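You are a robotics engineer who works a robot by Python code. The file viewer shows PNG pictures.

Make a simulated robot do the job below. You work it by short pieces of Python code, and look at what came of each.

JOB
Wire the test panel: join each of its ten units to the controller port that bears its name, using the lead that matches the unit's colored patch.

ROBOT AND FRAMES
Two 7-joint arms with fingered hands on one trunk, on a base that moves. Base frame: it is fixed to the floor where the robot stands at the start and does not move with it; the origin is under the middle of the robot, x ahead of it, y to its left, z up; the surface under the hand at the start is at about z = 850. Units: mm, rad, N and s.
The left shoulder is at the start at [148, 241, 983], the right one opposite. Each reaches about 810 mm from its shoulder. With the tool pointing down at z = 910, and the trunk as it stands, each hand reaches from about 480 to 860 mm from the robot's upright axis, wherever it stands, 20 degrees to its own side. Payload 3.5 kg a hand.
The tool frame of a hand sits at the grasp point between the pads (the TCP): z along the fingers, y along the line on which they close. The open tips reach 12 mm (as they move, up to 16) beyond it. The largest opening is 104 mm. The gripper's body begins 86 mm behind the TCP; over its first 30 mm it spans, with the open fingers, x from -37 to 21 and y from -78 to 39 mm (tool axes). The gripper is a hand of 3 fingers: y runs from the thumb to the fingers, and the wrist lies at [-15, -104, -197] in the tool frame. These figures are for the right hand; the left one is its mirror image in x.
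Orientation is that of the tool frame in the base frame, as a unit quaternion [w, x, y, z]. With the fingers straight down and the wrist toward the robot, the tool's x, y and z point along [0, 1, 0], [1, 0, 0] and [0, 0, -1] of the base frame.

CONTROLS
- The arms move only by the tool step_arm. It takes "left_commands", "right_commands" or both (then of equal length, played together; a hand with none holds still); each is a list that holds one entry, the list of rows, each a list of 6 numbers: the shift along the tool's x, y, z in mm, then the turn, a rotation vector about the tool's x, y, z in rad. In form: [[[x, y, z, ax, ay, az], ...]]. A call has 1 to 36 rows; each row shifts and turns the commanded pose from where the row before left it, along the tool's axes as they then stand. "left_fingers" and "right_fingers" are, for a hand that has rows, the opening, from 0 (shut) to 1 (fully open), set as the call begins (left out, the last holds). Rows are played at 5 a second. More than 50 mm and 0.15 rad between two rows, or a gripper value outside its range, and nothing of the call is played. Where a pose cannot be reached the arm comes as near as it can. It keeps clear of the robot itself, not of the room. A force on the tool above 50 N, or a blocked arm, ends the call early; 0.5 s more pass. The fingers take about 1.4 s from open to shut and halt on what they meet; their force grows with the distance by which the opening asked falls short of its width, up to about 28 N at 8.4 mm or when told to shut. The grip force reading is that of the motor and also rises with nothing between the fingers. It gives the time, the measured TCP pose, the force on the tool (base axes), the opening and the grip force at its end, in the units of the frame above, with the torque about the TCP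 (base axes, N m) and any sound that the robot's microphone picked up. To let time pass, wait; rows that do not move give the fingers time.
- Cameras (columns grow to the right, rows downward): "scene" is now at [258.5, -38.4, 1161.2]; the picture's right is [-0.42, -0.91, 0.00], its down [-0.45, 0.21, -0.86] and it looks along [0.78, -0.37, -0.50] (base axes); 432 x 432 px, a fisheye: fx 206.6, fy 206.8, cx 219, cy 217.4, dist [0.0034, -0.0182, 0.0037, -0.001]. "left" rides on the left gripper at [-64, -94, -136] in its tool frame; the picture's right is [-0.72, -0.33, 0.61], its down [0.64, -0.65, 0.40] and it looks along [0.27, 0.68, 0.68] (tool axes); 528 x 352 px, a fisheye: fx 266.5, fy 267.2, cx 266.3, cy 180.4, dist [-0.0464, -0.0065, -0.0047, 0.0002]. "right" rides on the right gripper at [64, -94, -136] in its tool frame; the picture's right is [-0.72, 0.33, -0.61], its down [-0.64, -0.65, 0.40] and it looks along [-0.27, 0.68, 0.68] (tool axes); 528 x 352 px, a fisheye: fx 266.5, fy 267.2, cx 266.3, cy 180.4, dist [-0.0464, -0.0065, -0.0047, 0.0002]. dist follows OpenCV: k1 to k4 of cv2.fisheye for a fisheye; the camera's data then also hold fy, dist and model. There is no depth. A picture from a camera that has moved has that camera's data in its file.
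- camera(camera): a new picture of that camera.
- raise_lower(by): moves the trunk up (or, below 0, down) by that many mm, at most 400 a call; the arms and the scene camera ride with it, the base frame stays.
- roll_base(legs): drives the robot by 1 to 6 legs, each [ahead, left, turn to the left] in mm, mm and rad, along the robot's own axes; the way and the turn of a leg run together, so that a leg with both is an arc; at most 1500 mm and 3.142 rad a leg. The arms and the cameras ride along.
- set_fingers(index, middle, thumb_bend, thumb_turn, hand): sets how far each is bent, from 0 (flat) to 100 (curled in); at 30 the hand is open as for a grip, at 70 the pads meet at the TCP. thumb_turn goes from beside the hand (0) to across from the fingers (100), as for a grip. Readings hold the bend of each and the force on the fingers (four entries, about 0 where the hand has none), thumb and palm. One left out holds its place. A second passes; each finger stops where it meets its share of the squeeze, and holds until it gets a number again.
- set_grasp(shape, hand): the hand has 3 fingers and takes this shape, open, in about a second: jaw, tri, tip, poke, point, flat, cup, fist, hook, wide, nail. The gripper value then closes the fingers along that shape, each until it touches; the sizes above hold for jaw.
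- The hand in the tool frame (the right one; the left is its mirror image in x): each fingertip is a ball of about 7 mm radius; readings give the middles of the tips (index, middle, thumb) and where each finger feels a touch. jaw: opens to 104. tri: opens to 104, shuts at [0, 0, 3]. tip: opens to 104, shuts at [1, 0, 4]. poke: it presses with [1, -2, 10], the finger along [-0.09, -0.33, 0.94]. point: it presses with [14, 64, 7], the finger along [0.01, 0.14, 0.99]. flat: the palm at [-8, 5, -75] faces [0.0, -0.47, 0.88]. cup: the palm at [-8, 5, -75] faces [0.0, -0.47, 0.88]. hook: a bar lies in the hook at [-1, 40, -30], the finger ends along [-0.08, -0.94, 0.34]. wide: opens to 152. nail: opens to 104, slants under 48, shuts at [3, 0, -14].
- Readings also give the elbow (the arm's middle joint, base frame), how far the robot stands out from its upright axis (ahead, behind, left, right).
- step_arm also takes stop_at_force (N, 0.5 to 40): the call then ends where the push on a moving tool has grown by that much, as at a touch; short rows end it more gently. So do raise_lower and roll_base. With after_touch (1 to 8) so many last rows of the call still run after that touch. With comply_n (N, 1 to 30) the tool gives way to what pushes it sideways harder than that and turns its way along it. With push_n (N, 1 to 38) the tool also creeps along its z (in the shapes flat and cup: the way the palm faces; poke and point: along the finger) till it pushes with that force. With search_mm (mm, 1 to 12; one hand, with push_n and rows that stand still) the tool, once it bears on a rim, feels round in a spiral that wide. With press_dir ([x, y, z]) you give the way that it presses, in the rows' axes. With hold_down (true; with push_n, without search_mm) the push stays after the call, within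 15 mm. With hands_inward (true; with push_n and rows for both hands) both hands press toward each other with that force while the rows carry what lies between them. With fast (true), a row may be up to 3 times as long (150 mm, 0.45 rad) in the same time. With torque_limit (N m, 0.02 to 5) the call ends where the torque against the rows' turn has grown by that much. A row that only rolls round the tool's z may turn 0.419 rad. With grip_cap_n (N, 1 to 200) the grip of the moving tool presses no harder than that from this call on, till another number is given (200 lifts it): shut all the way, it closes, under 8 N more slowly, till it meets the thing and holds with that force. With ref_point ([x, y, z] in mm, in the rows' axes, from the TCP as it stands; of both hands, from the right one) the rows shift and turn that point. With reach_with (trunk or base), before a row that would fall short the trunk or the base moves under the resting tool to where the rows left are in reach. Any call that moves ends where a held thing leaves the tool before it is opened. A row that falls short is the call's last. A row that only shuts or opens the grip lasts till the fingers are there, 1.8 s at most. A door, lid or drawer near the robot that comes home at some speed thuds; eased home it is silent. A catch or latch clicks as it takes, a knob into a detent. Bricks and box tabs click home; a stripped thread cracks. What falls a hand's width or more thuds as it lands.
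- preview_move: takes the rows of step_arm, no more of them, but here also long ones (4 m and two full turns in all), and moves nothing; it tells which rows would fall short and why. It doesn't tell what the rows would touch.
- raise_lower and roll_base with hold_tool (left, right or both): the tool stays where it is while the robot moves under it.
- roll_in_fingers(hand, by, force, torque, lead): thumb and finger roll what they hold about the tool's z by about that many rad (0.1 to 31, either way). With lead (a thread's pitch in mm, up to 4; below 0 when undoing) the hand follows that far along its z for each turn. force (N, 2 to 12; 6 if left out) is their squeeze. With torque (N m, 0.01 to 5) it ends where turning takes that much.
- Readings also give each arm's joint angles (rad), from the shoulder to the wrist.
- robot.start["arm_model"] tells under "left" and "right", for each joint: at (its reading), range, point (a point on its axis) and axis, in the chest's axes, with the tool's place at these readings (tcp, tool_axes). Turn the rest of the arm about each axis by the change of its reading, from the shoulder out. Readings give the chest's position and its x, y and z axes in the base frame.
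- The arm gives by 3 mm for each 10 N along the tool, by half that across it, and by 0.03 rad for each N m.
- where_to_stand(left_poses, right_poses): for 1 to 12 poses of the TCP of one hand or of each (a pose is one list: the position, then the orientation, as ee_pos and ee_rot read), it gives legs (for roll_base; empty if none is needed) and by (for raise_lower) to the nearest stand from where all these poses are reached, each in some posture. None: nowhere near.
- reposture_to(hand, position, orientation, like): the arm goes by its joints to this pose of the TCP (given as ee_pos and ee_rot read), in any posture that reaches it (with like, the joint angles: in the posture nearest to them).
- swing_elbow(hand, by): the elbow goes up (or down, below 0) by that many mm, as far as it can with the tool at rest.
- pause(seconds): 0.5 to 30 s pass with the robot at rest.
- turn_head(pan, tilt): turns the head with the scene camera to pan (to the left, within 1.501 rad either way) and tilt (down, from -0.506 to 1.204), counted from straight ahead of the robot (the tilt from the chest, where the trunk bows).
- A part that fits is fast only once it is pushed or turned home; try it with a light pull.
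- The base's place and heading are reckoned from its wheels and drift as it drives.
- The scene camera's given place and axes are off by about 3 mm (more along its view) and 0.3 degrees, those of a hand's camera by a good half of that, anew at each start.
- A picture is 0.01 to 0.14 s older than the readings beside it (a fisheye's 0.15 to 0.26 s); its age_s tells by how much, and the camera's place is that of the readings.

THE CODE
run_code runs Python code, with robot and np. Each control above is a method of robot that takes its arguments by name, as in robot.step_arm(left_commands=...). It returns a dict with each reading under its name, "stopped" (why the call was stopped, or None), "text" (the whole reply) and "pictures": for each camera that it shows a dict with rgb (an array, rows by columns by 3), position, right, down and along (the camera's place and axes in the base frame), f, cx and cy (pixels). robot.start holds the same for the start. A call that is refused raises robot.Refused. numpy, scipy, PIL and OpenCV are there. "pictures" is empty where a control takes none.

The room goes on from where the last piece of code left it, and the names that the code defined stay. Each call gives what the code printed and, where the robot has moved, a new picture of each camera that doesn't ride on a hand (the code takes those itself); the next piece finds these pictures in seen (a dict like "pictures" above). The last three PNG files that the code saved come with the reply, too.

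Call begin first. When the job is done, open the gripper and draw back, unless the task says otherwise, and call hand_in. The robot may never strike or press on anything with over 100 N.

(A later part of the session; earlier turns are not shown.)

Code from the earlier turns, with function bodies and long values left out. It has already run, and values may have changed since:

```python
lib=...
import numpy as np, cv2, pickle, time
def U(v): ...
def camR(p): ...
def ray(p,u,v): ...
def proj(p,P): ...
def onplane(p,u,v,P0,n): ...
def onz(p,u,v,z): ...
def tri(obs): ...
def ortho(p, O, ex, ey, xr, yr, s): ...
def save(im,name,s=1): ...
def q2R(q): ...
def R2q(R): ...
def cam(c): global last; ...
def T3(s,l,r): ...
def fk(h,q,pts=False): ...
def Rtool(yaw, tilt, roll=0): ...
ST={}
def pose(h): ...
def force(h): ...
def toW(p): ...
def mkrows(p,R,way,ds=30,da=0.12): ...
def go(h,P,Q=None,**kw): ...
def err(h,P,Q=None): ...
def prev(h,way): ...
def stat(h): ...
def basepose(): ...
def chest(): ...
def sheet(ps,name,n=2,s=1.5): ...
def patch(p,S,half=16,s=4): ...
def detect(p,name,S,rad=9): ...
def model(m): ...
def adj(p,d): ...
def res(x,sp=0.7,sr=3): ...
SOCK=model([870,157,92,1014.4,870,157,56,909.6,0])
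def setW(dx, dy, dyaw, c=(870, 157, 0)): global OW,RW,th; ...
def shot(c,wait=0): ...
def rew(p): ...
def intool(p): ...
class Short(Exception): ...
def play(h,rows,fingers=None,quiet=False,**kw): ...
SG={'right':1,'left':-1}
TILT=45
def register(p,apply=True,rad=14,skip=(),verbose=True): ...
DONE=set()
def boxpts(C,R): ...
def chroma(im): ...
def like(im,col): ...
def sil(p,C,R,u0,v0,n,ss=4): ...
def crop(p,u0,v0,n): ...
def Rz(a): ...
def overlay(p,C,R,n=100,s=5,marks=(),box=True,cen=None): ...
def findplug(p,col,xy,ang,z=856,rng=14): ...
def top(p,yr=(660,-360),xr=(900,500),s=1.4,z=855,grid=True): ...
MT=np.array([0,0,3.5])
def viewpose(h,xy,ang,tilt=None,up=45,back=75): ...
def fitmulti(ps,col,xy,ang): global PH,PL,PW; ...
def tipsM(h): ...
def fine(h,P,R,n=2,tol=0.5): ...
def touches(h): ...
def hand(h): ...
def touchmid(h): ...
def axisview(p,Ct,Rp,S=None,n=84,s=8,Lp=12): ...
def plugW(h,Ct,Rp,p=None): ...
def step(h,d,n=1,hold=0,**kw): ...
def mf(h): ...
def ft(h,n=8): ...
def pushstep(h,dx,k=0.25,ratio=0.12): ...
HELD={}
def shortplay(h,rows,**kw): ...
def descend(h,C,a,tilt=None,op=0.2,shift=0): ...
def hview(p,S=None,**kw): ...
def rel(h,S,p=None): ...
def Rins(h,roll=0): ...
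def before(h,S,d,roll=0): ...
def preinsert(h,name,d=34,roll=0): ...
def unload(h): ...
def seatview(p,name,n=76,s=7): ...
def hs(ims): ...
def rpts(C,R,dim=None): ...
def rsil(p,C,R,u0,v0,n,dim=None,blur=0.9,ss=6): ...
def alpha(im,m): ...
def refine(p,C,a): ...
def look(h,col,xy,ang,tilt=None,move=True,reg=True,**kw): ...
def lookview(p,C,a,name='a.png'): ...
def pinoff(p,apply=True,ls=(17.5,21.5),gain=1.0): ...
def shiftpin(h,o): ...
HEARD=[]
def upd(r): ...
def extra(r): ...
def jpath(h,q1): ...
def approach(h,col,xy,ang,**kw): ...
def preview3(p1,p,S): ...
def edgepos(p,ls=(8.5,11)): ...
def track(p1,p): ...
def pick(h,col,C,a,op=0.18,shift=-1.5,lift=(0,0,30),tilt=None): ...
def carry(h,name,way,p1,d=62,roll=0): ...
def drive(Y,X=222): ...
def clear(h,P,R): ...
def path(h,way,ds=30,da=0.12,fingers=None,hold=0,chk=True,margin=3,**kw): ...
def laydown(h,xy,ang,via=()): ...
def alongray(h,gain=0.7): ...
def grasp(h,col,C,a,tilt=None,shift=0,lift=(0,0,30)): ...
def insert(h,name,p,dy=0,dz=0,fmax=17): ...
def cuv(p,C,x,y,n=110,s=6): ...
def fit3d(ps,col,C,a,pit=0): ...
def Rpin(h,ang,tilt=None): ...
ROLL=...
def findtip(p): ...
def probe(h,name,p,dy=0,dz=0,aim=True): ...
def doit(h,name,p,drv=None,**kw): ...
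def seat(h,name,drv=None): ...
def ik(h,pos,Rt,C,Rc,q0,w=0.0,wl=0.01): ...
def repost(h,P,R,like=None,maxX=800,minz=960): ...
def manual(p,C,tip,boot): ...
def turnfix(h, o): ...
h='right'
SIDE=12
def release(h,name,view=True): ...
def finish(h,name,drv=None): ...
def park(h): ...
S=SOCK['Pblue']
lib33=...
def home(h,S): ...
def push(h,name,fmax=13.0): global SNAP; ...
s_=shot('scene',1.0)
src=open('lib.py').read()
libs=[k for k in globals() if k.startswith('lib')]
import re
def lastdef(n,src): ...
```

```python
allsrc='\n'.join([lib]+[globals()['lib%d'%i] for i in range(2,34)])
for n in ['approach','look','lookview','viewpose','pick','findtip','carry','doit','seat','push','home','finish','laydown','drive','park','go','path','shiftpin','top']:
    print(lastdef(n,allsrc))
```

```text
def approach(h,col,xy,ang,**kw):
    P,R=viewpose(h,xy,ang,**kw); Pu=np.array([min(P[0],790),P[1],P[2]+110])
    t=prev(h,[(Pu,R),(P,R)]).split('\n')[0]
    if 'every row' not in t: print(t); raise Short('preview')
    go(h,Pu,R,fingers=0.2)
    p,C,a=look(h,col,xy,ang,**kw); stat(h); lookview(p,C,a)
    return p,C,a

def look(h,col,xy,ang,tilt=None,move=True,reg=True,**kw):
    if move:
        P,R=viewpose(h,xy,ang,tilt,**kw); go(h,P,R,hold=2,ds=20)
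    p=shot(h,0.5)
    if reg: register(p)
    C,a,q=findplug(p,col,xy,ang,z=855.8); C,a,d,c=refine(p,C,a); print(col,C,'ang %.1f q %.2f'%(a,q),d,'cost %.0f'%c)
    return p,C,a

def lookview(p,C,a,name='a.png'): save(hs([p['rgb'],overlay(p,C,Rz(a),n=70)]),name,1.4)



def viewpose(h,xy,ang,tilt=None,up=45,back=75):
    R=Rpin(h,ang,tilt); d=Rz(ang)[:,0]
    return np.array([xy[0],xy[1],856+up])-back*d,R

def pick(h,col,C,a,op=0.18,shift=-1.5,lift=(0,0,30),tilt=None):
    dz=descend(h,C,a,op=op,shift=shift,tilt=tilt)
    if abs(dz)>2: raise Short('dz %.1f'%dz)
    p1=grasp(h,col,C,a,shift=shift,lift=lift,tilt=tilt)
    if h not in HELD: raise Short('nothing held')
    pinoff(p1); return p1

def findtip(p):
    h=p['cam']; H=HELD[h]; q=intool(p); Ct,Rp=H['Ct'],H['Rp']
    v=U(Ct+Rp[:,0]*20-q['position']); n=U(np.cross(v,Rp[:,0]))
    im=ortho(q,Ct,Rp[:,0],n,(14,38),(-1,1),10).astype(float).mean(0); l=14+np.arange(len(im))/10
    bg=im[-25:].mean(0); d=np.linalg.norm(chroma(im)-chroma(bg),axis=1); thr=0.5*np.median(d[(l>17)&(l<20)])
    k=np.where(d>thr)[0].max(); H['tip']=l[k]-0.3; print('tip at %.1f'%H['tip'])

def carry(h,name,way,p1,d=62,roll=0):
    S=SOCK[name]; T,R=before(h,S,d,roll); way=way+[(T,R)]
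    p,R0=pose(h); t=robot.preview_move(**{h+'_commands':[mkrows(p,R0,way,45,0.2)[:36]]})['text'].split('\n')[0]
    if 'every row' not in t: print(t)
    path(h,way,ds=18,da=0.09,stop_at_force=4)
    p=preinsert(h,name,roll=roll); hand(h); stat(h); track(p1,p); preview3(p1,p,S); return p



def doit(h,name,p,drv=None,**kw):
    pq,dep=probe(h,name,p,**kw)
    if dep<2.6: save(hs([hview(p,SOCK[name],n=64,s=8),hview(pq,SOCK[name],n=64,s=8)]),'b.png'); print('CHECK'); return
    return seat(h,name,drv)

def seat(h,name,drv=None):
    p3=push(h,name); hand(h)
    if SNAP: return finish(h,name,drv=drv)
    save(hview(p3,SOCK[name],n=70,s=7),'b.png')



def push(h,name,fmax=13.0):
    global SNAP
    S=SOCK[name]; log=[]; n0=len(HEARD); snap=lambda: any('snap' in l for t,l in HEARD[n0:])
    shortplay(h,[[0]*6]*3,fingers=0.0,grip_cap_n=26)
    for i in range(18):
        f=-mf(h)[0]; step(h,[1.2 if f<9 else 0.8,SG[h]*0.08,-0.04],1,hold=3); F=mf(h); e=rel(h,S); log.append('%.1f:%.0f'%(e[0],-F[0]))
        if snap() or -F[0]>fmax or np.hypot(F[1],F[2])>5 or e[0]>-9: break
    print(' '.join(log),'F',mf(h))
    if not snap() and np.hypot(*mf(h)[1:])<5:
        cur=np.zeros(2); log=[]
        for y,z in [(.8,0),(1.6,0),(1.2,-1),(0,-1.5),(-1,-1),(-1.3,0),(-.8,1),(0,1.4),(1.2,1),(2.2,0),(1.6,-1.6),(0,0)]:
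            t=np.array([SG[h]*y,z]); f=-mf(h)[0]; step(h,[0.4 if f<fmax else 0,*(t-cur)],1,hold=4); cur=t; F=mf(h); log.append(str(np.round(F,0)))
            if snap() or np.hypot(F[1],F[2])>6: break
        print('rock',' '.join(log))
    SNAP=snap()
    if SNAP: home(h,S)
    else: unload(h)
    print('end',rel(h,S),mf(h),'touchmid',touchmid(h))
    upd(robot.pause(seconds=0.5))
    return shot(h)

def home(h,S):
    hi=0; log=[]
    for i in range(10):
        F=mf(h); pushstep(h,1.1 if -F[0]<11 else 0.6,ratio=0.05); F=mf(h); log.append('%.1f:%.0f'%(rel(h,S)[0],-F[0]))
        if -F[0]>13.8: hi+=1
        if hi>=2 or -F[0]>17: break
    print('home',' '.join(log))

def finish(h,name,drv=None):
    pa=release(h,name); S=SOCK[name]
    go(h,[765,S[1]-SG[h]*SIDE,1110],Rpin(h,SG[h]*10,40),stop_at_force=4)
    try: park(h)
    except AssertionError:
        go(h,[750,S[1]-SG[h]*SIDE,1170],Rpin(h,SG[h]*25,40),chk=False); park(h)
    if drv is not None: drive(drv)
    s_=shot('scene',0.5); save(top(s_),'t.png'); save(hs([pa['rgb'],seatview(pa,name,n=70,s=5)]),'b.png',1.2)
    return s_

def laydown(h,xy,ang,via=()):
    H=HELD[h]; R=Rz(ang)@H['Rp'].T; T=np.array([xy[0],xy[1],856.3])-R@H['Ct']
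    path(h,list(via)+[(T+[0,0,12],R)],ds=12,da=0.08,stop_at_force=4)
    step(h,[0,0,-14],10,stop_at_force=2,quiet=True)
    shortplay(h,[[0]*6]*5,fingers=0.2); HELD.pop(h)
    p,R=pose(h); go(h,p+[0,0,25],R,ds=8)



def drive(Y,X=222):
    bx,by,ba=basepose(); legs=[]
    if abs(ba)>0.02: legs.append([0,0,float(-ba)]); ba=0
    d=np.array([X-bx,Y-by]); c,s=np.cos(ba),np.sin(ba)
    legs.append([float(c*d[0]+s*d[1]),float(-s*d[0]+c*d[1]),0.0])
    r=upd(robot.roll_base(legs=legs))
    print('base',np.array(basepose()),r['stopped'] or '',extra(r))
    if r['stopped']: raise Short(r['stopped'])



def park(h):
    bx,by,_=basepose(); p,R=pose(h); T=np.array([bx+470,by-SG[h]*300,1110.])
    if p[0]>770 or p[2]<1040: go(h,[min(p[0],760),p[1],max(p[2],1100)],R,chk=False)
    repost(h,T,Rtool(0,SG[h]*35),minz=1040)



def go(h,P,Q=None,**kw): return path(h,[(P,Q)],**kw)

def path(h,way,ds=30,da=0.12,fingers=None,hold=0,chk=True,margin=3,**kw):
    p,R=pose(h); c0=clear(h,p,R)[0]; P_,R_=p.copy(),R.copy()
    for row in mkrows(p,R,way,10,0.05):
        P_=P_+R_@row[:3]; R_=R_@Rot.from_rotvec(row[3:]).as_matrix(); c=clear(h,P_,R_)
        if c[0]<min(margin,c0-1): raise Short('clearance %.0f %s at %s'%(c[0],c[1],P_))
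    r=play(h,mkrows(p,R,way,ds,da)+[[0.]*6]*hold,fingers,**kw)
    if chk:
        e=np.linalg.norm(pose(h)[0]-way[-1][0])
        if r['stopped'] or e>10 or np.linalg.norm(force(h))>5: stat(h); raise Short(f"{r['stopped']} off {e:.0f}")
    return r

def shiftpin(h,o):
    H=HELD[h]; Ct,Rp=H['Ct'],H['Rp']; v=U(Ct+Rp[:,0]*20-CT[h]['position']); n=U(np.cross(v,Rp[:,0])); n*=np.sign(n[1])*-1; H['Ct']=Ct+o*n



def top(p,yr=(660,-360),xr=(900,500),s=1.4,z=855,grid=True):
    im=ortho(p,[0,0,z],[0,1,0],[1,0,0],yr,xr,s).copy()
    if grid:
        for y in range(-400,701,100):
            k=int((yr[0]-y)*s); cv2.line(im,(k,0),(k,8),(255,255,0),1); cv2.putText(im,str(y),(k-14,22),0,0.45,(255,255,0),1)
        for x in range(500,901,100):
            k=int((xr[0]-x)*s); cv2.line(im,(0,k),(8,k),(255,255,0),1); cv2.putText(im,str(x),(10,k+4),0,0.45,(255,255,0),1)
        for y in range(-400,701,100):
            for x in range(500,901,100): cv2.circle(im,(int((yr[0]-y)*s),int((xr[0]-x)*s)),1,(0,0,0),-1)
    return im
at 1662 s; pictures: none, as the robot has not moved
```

```python
for n in ['descend','grasp','pinoff','track','probe','release','preinsert','before','Rpin','repost','turnfix','unload','preview3','prev','clear','findplug','refine']:
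    print(lastdef(n,allsrc))
s_=shot('scene',0.5); save(top(s_),'t.png')
```

```text
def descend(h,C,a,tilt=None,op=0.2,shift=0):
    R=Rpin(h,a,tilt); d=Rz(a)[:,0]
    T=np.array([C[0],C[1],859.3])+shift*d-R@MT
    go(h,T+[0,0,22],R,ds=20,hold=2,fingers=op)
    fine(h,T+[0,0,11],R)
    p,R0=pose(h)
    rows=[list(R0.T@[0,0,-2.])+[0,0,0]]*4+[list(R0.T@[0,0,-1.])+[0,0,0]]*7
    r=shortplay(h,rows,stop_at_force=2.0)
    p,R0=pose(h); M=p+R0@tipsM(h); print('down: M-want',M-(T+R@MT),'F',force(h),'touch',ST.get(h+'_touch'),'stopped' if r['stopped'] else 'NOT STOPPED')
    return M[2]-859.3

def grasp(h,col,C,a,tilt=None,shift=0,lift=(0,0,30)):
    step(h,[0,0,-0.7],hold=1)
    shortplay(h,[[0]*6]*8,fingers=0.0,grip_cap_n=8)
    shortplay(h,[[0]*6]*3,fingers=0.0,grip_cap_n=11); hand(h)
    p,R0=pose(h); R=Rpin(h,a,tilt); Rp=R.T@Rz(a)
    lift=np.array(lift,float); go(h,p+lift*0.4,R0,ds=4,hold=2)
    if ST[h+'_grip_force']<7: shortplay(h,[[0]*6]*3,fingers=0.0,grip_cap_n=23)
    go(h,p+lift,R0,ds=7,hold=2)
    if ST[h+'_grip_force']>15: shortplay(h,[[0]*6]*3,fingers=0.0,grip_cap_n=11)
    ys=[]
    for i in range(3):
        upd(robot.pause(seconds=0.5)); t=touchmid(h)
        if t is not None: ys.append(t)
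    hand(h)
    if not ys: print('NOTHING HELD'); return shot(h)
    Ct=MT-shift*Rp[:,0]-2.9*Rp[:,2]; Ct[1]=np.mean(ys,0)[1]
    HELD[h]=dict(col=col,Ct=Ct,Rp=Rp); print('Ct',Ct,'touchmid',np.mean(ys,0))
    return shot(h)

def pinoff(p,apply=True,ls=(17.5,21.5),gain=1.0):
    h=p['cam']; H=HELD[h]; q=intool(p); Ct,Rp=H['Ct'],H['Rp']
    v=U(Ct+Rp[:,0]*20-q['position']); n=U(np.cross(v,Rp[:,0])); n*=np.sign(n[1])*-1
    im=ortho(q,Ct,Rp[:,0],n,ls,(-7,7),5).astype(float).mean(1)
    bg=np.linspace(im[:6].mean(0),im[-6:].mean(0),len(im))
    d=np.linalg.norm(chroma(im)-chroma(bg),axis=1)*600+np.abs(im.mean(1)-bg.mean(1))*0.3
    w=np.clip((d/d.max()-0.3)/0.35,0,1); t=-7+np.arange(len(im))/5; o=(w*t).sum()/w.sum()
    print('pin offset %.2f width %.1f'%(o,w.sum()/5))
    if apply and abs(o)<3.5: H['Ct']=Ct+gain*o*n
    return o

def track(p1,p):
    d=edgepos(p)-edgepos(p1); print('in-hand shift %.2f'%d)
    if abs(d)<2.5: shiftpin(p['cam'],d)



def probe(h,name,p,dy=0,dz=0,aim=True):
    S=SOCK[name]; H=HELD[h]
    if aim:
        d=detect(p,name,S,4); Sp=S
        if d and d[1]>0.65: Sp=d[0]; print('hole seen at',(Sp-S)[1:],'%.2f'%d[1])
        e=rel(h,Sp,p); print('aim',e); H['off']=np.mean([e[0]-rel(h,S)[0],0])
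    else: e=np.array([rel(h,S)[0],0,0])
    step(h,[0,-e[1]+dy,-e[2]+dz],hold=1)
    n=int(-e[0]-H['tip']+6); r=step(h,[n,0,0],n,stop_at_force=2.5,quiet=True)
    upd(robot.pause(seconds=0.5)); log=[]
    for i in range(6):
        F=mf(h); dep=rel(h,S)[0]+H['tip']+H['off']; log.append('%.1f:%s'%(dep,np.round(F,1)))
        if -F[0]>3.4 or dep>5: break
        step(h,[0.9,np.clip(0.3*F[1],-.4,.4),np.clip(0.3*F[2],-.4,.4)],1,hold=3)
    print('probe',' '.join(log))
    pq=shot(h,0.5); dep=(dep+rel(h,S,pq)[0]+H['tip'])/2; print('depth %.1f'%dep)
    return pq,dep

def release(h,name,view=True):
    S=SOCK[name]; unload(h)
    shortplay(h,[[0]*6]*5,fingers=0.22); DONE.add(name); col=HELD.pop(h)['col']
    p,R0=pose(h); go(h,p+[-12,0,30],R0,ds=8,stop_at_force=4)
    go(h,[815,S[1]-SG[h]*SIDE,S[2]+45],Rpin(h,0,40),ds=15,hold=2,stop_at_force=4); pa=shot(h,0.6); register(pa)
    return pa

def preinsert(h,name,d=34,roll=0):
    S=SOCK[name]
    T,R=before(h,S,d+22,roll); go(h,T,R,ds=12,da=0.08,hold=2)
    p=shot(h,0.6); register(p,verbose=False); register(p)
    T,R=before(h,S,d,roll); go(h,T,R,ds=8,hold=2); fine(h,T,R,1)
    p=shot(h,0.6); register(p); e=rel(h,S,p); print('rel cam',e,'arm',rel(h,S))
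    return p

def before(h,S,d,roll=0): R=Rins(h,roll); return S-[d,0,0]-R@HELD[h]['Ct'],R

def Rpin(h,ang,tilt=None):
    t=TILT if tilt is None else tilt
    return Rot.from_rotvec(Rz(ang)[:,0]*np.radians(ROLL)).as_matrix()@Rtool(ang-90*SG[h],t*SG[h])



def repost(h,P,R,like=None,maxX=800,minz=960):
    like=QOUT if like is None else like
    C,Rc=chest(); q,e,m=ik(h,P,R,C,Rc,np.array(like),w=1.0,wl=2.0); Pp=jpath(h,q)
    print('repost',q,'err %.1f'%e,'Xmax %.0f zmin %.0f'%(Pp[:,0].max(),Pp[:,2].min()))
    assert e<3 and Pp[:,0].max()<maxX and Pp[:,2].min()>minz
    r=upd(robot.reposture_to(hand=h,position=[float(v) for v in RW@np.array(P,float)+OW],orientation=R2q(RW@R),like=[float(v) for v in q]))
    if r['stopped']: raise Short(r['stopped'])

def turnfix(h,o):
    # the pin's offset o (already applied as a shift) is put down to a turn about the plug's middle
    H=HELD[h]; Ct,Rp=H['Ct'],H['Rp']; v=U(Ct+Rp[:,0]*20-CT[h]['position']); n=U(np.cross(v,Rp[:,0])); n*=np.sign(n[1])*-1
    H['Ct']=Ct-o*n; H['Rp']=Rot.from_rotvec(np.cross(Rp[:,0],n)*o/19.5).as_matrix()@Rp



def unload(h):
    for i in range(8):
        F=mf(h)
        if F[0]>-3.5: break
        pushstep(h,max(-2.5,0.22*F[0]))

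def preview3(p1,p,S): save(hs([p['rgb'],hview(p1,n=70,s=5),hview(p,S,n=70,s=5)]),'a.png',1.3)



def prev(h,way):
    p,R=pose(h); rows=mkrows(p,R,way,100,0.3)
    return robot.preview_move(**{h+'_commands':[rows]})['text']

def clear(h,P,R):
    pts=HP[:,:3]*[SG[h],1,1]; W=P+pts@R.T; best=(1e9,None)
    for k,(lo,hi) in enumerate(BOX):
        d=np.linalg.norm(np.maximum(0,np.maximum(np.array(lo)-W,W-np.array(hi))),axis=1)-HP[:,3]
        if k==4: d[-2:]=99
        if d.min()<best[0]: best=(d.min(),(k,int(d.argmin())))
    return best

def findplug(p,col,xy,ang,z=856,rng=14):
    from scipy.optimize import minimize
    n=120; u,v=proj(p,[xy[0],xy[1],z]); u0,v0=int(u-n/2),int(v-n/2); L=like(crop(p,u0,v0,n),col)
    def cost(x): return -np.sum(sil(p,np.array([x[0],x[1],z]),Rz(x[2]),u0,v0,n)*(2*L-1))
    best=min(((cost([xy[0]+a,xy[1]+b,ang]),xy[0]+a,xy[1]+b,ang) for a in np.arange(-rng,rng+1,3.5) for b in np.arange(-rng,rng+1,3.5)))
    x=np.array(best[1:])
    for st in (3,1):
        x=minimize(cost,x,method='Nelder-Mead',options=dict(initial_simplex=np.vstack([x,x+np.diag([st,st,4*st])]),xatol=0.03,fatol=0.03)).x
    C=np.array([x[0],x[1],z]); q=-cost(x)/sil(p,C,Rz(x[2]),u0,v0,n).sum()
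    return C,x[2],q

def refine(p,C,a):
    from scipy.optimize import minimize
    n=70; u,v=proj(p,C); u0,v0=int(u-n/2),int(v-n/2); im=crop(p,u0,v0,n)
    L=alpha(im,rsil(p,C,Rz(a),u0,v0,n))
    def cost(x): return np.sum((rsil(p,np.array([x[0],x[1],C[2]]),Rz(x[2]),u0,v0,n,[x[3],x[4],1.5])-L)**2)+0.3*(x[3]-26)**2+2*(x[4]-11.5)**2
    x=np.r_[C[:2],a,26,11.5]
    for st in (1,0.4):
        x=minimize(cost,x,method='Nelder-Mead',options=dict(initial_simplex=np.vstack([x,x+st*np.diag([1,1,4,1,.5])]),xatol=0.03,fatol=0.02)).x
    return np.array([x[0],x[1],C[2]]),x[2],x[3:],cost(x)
at 1662 s; pictures: scene, t.png
```

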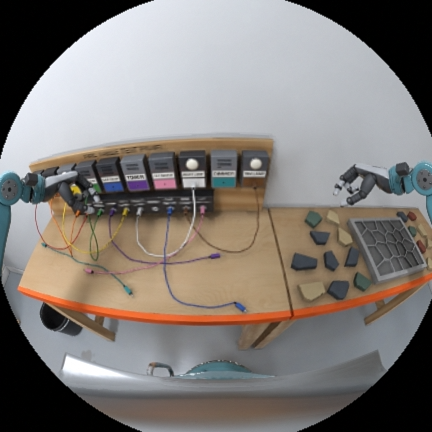

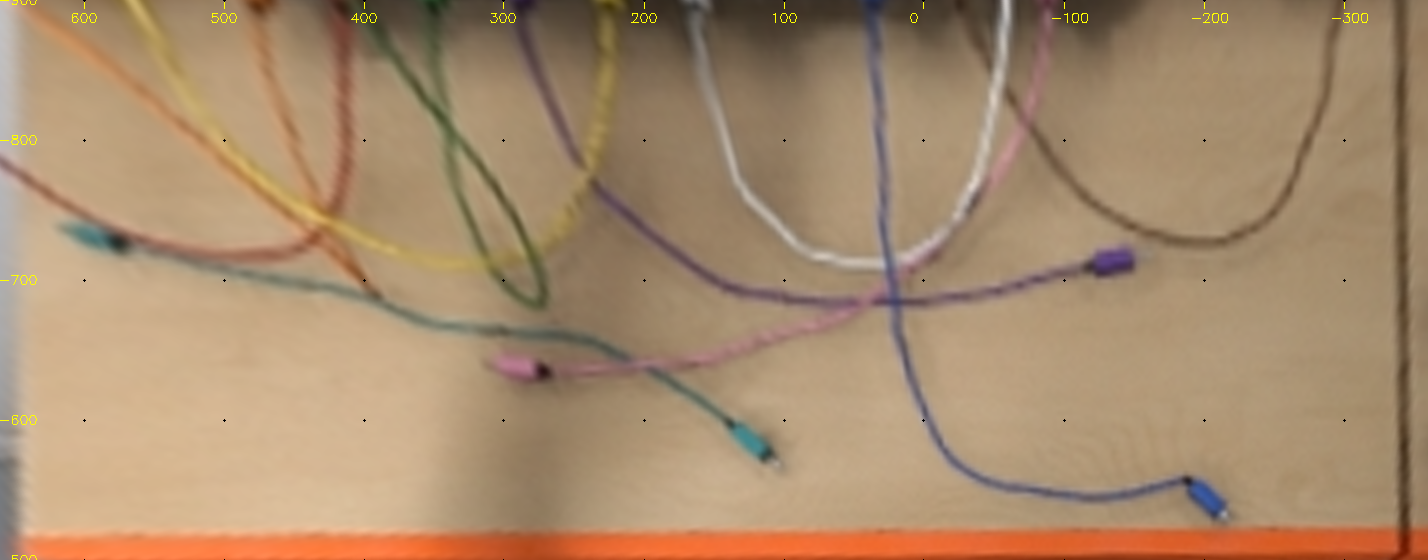

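```python
h='left'
print(basepose(),pose(h)[0],SG,TILT,ROLL,SIDE)
xy=(545,-202); ang=-135
P,R=viewpose(h,xy,ang); Pu=P+[0,0,110]
T=np.array([xy[0],xy[1],859.3])-R@MT
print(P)
print(prev(h,[(Pu,R),(P,R),(T,R)]))
print(lastdef('ik',allsrc)); print(lastdef('Rtool',allsrc)); print(lastdef('jpath',allsrc))
```

```text
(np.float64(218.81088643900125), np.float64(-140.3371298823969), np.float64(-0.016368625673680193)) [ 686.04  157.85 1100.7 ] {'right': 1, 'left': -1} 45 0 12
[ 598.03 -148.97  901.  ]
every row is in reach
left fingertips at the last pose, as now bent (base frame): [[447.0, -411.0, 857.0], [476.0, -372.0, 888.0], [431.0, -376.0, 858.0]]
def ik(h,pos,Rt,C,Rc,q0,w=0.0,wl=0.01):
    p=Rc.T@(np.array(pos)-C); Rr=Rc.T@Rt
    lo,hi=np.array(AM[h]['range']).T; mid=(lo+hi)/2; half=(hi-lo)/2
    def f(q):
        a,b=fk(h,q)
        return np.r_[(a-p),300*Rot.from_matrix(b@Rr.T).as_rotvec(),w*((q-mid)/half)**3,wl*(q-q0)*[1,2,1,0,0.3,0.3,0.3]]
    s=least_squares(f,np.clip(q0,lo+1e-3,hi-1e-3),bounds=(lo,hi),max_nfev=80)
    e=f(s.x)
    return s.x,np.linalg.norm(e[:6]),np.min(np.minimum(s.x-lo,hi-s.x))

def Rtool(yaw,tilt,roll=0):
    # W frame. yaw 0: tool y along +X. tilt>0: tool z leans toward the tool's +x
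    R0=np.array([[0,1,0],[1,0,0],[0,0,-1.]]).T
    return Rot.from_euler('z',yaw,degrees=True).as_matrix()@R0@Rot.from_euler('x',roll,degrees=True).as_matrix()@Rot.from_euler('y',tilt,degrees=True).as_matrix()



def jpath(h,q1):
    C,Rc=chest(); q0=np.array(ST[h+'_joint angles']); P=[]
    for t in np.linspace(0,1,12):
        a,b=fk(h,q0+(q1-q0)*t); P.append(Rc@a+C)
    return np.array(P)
at 1662 s; pictures: scene
```

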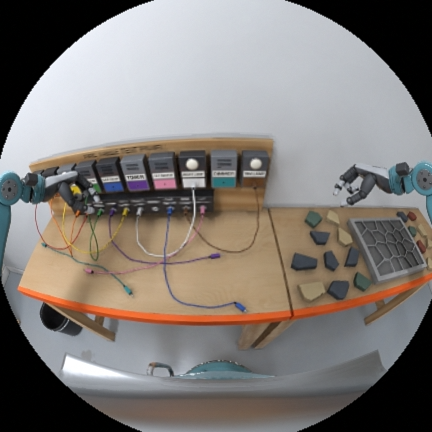

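```python
p,C,a=approach(h,'blue',xy,ang)
print(ST['left_elbow'] if 'left_elbow' in ST else [k for k in ST])
```

```text
register: too few 1
blue [ 541.41 -200.97  855.8 ] ang -133.4 q 0.74 [26.06 11.21] cost 114
left p [ 599.64 -148.13  901.4 ] z [-0.5  -0.5  -0.71] F [-0.2  -0.92  0.4 ] open 19.9 grip 0.2 q [ 0.55  0.43 -0.7   1.76  1.33 -1.13  0.16] elb [417.3 206.2 989.2]
[456.0, 32.0, 989.2]
at 1668 s; pictures: scene, a.png
```

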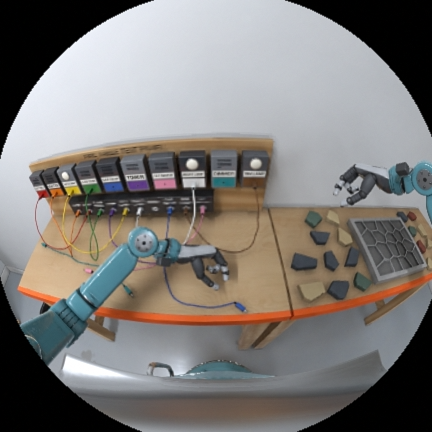

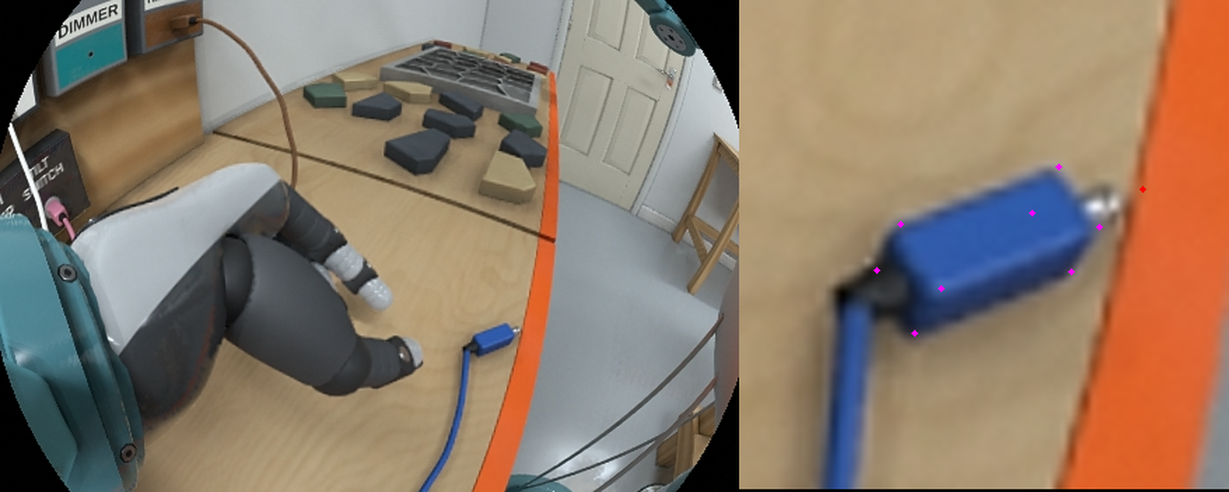

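```python
p1=pick(h,'blue',C,a,lift=(10,10,30)); findtip(p1)
save(hs([p1['rgb'],hview(p1,n=70,s=5)]),'a.png',1.3)
```

```text
down: M-want [0.94 0.18 0.37] F [-0.33  0.63 -0.1 ] touch [None, None, [4.5, -18.7, 11.8]] stopped
open 7.5 grip 5.2 tips [-0.9, 10.3, 3.8] [-0.7, -13.3, 3.3] touch [[-1.0, 5.5, 4.6], None, [0.6, -8.3, 4.9]] ff [4.6, 0.1, 0.0, 0.0, 6.2, 0.0] F [-0.86  0.33  1.6 ]
open 7.4 grip 10.4 tips [-0.9, 8.7, 4.0] [-0.1, -12.2, 2.9] touch [[-1.2, 5.9, 3.4], None, [-2.0, -7.0, 2.6]] ff [9.9, 0.0, 0.1, 0.0, 9.8, 0.0] F [0.94 0.34 0.2 ]
Ct [ 0.99 -0.78  6.61] touchmid [-1.   -0.78  3.47]
pin offset 1.28 width 4.5
tip at 21.9
at 1683 s; pictures: scene, a.png
```

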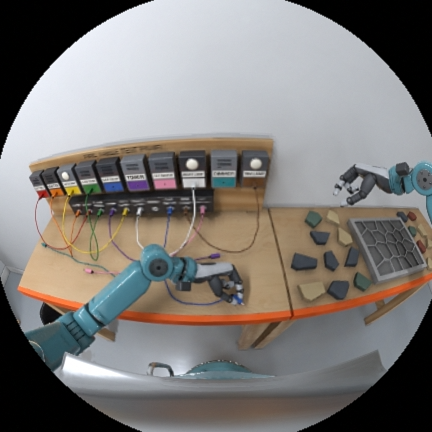

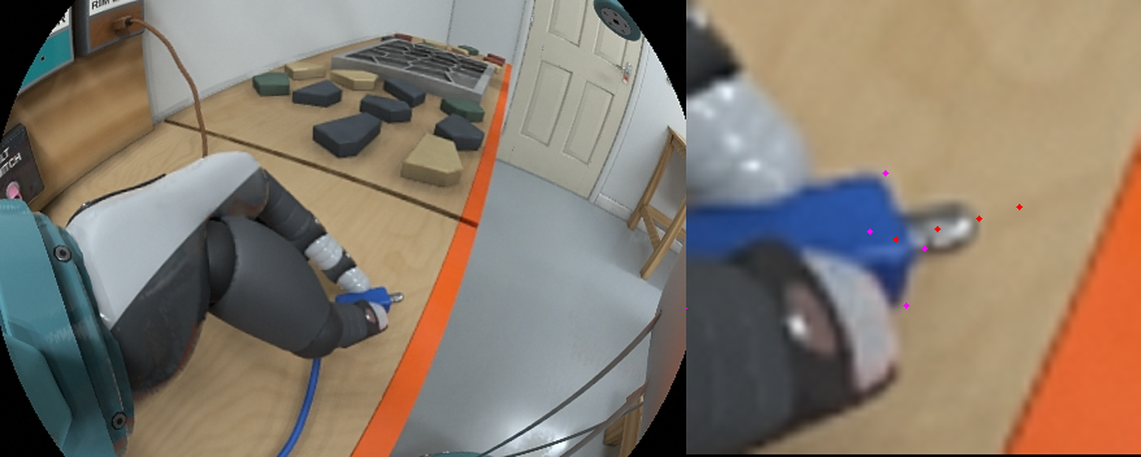

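```python
print(lastdef('fit3d',allsrc)); print(lastdef('hview',allsrc)); print(lastdef('overlay',allsrc))
p=carry(h,'Ublue',[(np.array([585,-150,930.]),Rpin(h,-110)),(np.array([630,-40,980.]),Rpin(h,-75)),(np.array([700,100,1040.]),Rpin(h,-35)),(np.array([775,190,1040.]),Rpin(h,-8))],p1)
```

```text
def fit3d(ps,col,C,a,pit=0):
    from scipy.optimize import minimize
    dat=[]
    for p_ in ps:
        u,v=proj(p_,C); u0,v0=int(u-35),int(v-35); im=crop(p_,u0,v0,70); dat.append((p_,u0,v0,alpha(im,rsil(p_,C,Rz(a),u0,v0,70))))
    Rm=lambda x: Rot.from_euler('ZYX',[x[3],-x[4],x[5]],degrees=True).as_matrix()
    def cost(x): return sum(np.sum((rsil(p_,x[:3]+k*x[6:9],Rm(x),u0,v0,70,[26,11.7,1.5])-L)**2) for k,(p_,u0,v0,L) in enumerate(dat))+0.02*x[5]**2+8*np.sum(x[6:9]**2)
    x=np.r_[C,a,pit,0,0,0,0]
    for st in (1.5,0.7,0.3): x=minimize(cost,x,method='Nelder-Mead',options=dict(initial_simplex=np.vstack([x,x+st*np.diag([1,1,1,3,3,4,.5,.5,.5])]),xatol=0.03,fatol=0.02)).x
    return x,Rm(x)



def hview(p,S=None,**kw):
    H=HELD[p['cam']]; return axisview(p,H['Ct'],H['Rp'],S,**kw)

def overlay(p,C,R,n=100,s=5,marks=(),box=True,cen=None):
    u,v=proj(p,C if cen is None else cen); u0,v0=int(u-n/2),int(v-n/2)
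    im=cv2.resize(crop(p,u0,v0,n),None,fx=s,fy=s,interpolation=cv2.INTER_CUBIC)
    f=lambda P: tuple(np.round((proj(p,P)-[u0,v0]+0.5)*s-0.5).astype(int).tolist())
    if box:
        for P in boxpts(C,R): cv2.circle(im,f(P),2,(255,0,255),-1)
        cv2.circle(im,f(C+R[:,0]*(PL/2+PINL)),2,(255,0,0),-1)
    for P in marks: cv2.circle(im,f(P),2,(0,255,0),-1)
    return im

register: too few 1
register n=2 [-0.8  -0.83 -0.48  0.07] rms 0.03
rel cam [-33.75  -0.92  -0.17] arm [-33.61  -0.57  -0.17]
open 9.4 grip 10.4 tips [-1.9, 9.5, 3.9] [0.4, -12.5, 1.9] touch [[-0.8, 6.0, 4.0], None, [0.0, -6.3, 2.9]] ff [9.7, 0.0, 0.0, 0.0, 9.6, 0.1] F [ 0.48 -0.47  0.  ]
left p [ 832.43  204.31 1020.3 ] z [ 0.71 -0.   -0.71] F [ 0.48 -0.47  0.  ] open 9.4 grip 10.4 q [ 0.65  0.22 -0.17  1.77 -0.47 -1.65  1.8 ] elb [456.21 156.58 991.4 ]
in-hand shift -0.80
at 1708 s; pictures: scene, a.png
```

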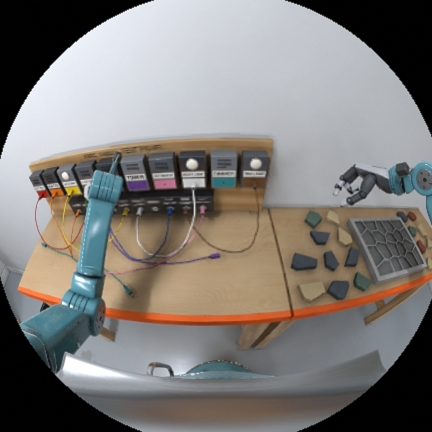

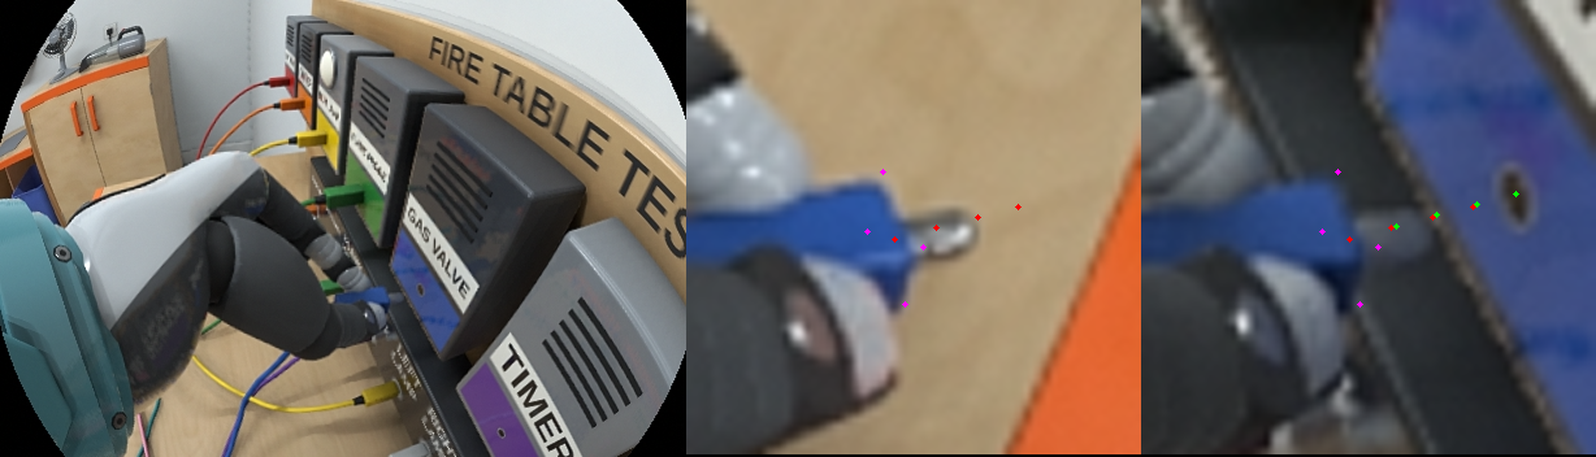

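```python
H=HELD[h]; print(H)
p=shot(h,0.5)
q=intool(p); Ct,Rp=H['Ct'],H['Rp']
v=U(Ct+Rp[:,0]*20-q['position']); n=U(np.cross(v,Rp[:,0])); n*=np.sign(n[1])*-1
print('v in plug',Rp.T@v,'n in plug',Rp.T@n)
ims=[]
for pp in (p1,p):
    im=ortho(intool(pp),Ct,Rp[:,0],n,(-14,30),(-14,14),16).copy()
    im=np.clip((im/255.)**0.7*255,0,255).astype(np.uint8)
    for l in range(-10,31,5):
        for t in range(-10,11,5): cv2.circle(im,(int((l+14)*16),int((t+14)*16)),2,(255,0,0) if t==0 else (255,255,0),-1)
    ims.append(im)
save(hs(ims),'a.png')
for i in range(4):
    upd(robot.pause(seconds=0.5)); hand(h)
```

```text
{'col': 'blue', 'Ct': array([ 1.18, -1.18,  6.8 ]), 'Rp': array([[-0.71, -0.  , -0.71],
       [-0.  ,  1.  ,  0.  ],
       [ 0.71,  0.  , -0.71]]), 'tip': np.float64(21.9)}
v in plug [ 0.4   0.5  -0.77] n in plug [ 0.   -0.84 -0.54]
open 9.4 grip 10.2 tips [-1.9, 9.5, 3.9] [0.4, -12.5, 1.9] touch [[-1.4, 5.4, 3.4], None, [-0.6, -5.5, 3.5]] ff [9.6, 0.1, 0.1, 0.0, 9.6, 0.1] F [-0.94 -0.65  0.5 ]
open 9.4 grip 10.1 tips [-1.9, 9.5, 3.9] [0.4, -12.5, 1.9] touch [[-1.0, 6.3, 4.3], None, [-0.5, -5.9, 2.8]] ff [9.6, 0.1, 0.1, 0.0, 9.6, 0.0] F [ 0.04 -0.41  0.5 ]
open 9.4 grip 10.0 tips [-1.9, 9.5, 3.9] [0.4, -12.5, 1.9] touch [[-0.7, 6.1, 3.6], None, [-1.1, -5.7, 2.9]] ff [9.6, 0.0, 0.1, 0.0, 9.7, 0.1] F [ 0.63  0.01 -0.6 ]
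open 9.4 grip 10.0 tips [-1.9, 9.5, 3.9] [0.4, -12.5, 1.9] touch [[-0.4, 6.6, 3.8], None, [-1.1, -6.2, 3.8]] ff [9.6, 0.1, 0.0, 0.0, 9.6, 0.0] F [ 0.98 -0.08  0.8 ]
at 1710 s; pictures: scene, a.png
```

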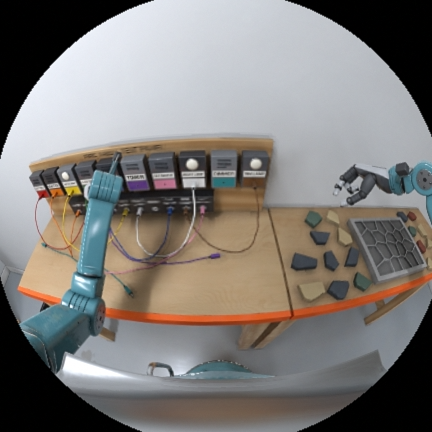

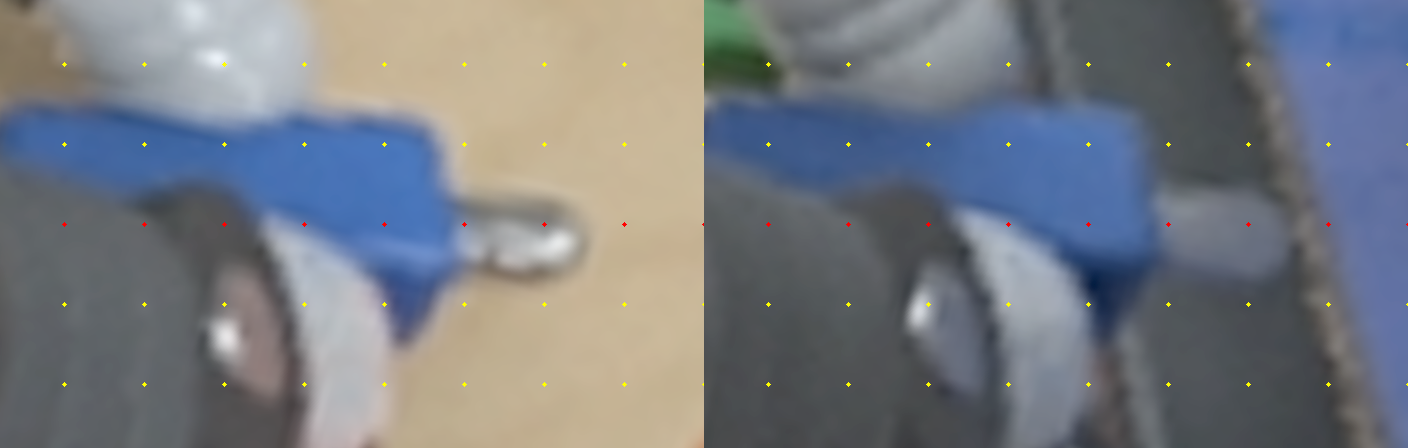

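```python
shiftpin(h,0.6)
register(p)
s_=doit(h,'Ublue',p,drv=250)
```

```text
register n=2 [-0.02 -0.1  -0.53 -0.17] rms 0.03
hole seen at [-0.03 -0.54] 0.97
aim [-33.76  -0.6    0.38]
probe 1.9:[-0.8  1.1 -0.4] 2.3:[-2.4  1.   0.3] 2.7:[-3.4  0.4  0. ]
depth 3.3
  !! heard: snap 1725.1
-18.8:4 -18.4:6 -17.7:6 -16.6:7 -15.8:9 -14.6:11 -12.9:8 F [-7.98  0.99  1.04]
home -12.3:8 -11.7:9 -11.2:12 -11.2:12 -11.6:13 -11.2:15 -11.0:17
end [-11.05  -0.22  -0.3 ] [-17.27  -0.32   0.07] touchmid [-0.9   0.25  2.85]
open 6.6 grip 26.1 tips [-1.0, 9.7, 4.6] [0.8, -10.3, 2.4] touch [[-0.8, 6.8, 3.7], None, [-0.4, -5.7, 2.2]] ff [24.5, 0.0, 0.1, 0.0, 25.1, 0.1] F [-17.46  -0.15  -1.3 ]
register: too few 0
repost [ 0.53  0.89  0.15  2.01  1.35 -1.52  0.66] err 0.0 Xmax 769 zmin 1076
base [219.41 261.06  -0.02]
at 1750 s; pictures: scene, t.png, b.png
```

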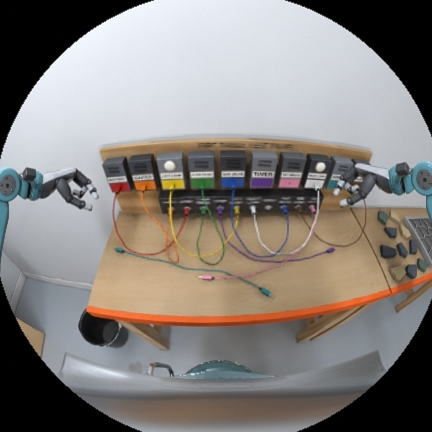

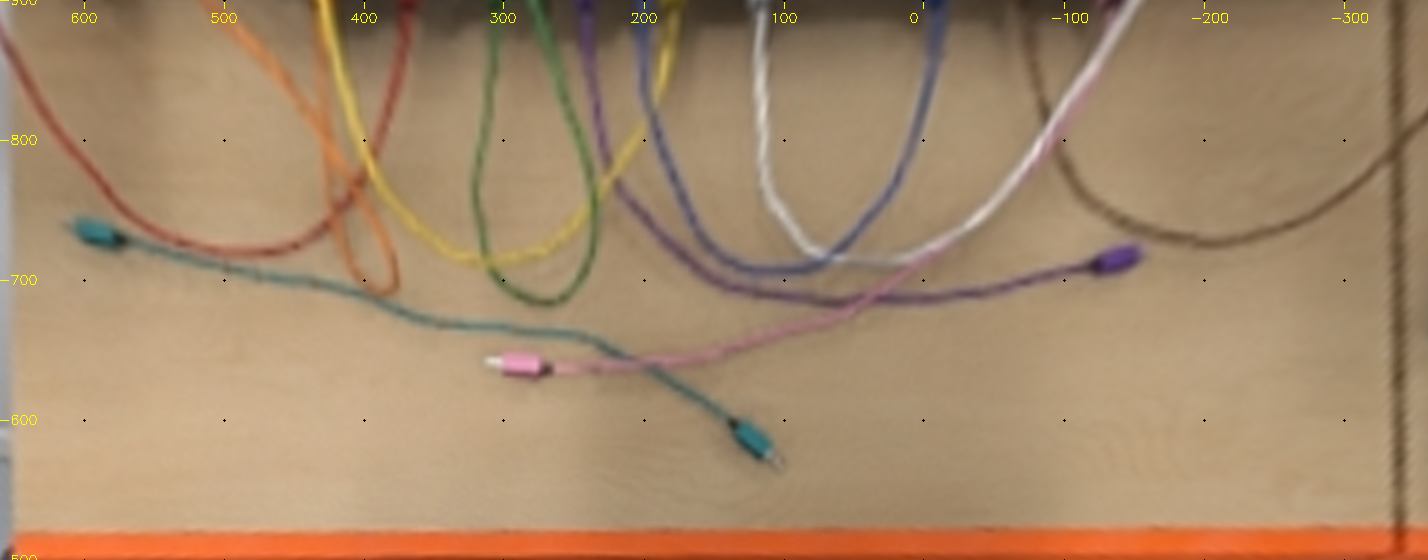

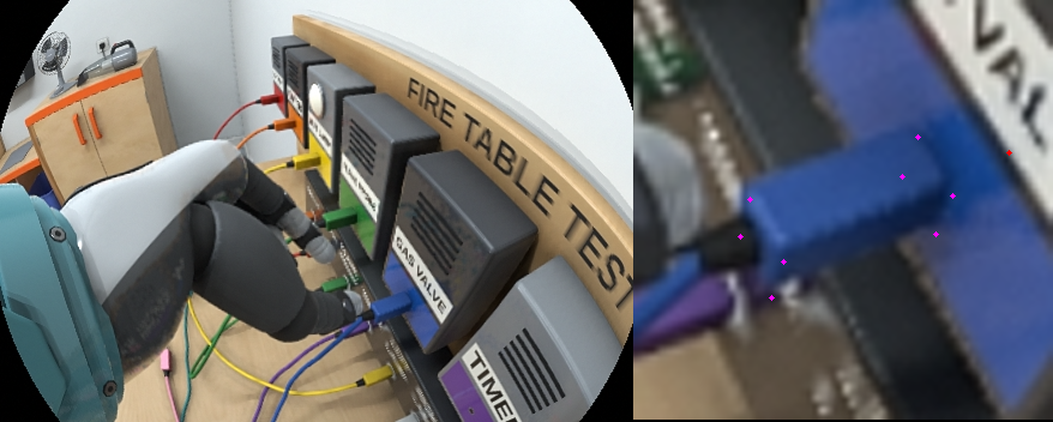

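```python
h='right'
p,C,a=approach(h,'pink',(639,287),85)
```

```text
register n=3 [-2.81  3.13 -0.22 -0.66] rms 0.09
pink [637.38 285.51 855.8 ] ang 84.2 q 0.84 [26.14 11.71] cost 80
right p [639.89 211.43 902.6 ] z [ 0.06  0.7  -0.71] F [ 0.15  0.16 -0.2 ] open 19.0 grip 0.1 q [ 0.29  0.58 -0.73  2.15  0.32 -0.9   1.32] elb [ 337.63 -132.78  978.2 ]
at 1755 s; pictures: scene, a.png
```

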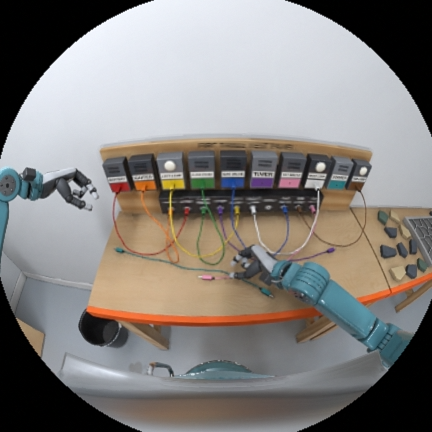

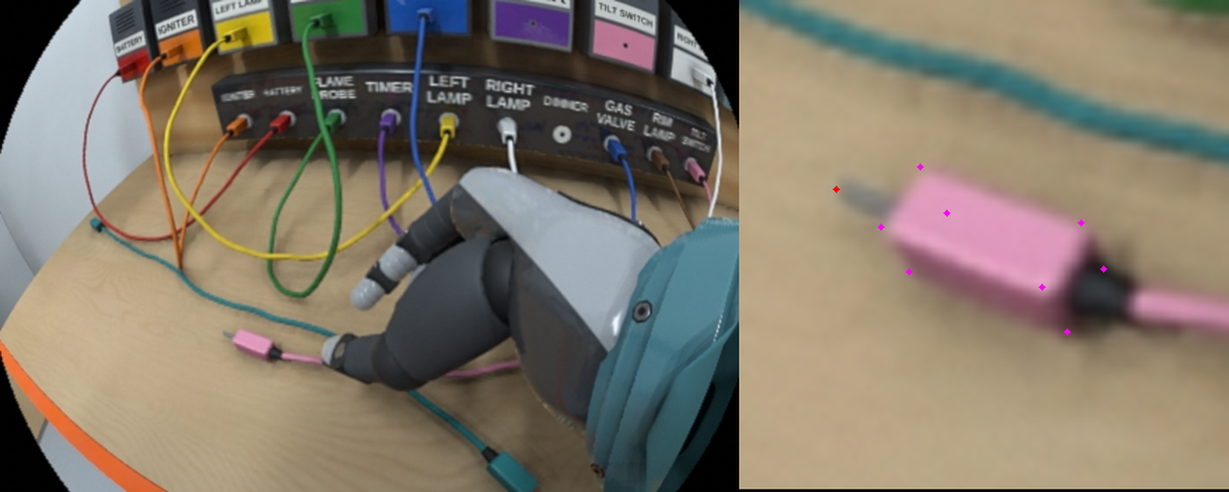

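```python
p1=pick(h,'pink',C,a,lift=(-5,-10,30)); findtip(p1)
def rect(ps,name='c.png'):
    ims=[]
    for pp in ps:
        H=HELD[pp['cam']]; q=intool(pp); Ct,Rp=H['Ct'],H['Rp']
        v=U(Ct+Rp[:,0]*20-q['position']); n=U(np.cross(v,Rp[:,0])); n*=np.sign(n[1])*-1
        im=ortho(q,Ct,Rp[:,0],n,(-14,36),(-13,13),12).copy()
        im=np.clip((im/255.)**0.75*255,0,255).astype(np.uint8)
        for l in range(-10,36,5):
            for t in range(-10,11,5): cv2.circle(im,(int((l+14)*12),int((t+13)*12)),2,(255,0,0) if t==0 else (255,255,0),-1)
        ims.append(im)
    save(hs(ims),name)
save(hs([p1['rgb'],hview(p1,n=70,s=5)]),'a.png',1.3); rect([p1])
```

```text
down: M-want [-0.22  2.47  0.07] F [ 0.22 -0.03  1.4 ] touch [None, None, [-4.8, -19.0, 11.6]] stopped
open 13.4 grip 4.7 tips [1.6, 10.4, 3.3] [0.4, -12.9, 1.7] touch [[1.1, 4.8, 2.6], None, [0.3, -8.9, 4.4]] ff [3.0, 0.0, 0.1, 0.0, 3.7, 0.0] F [-0.37 -0.45  0.5 ]
open 11.6 grip 10.5 tips [1.7, 9.0, 3.3] [0.4, -12.9, 1.7] touch [[1.4, 5.0, 3.0], None, [1.3, -8.0, 3.6]] ff [8.1, 0.0, 0.1, 0.0, 8.1, 0.1] F [-0.19  0.25 -0.5 ]
Ct [-0.99 -1.05  6.61] touchmid [ 1.07 -1.05  3.03]
pin offset -2.77 width 5.9
tip at 37.6
at 1768 s; pictures: scene, a.png, c.png
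```

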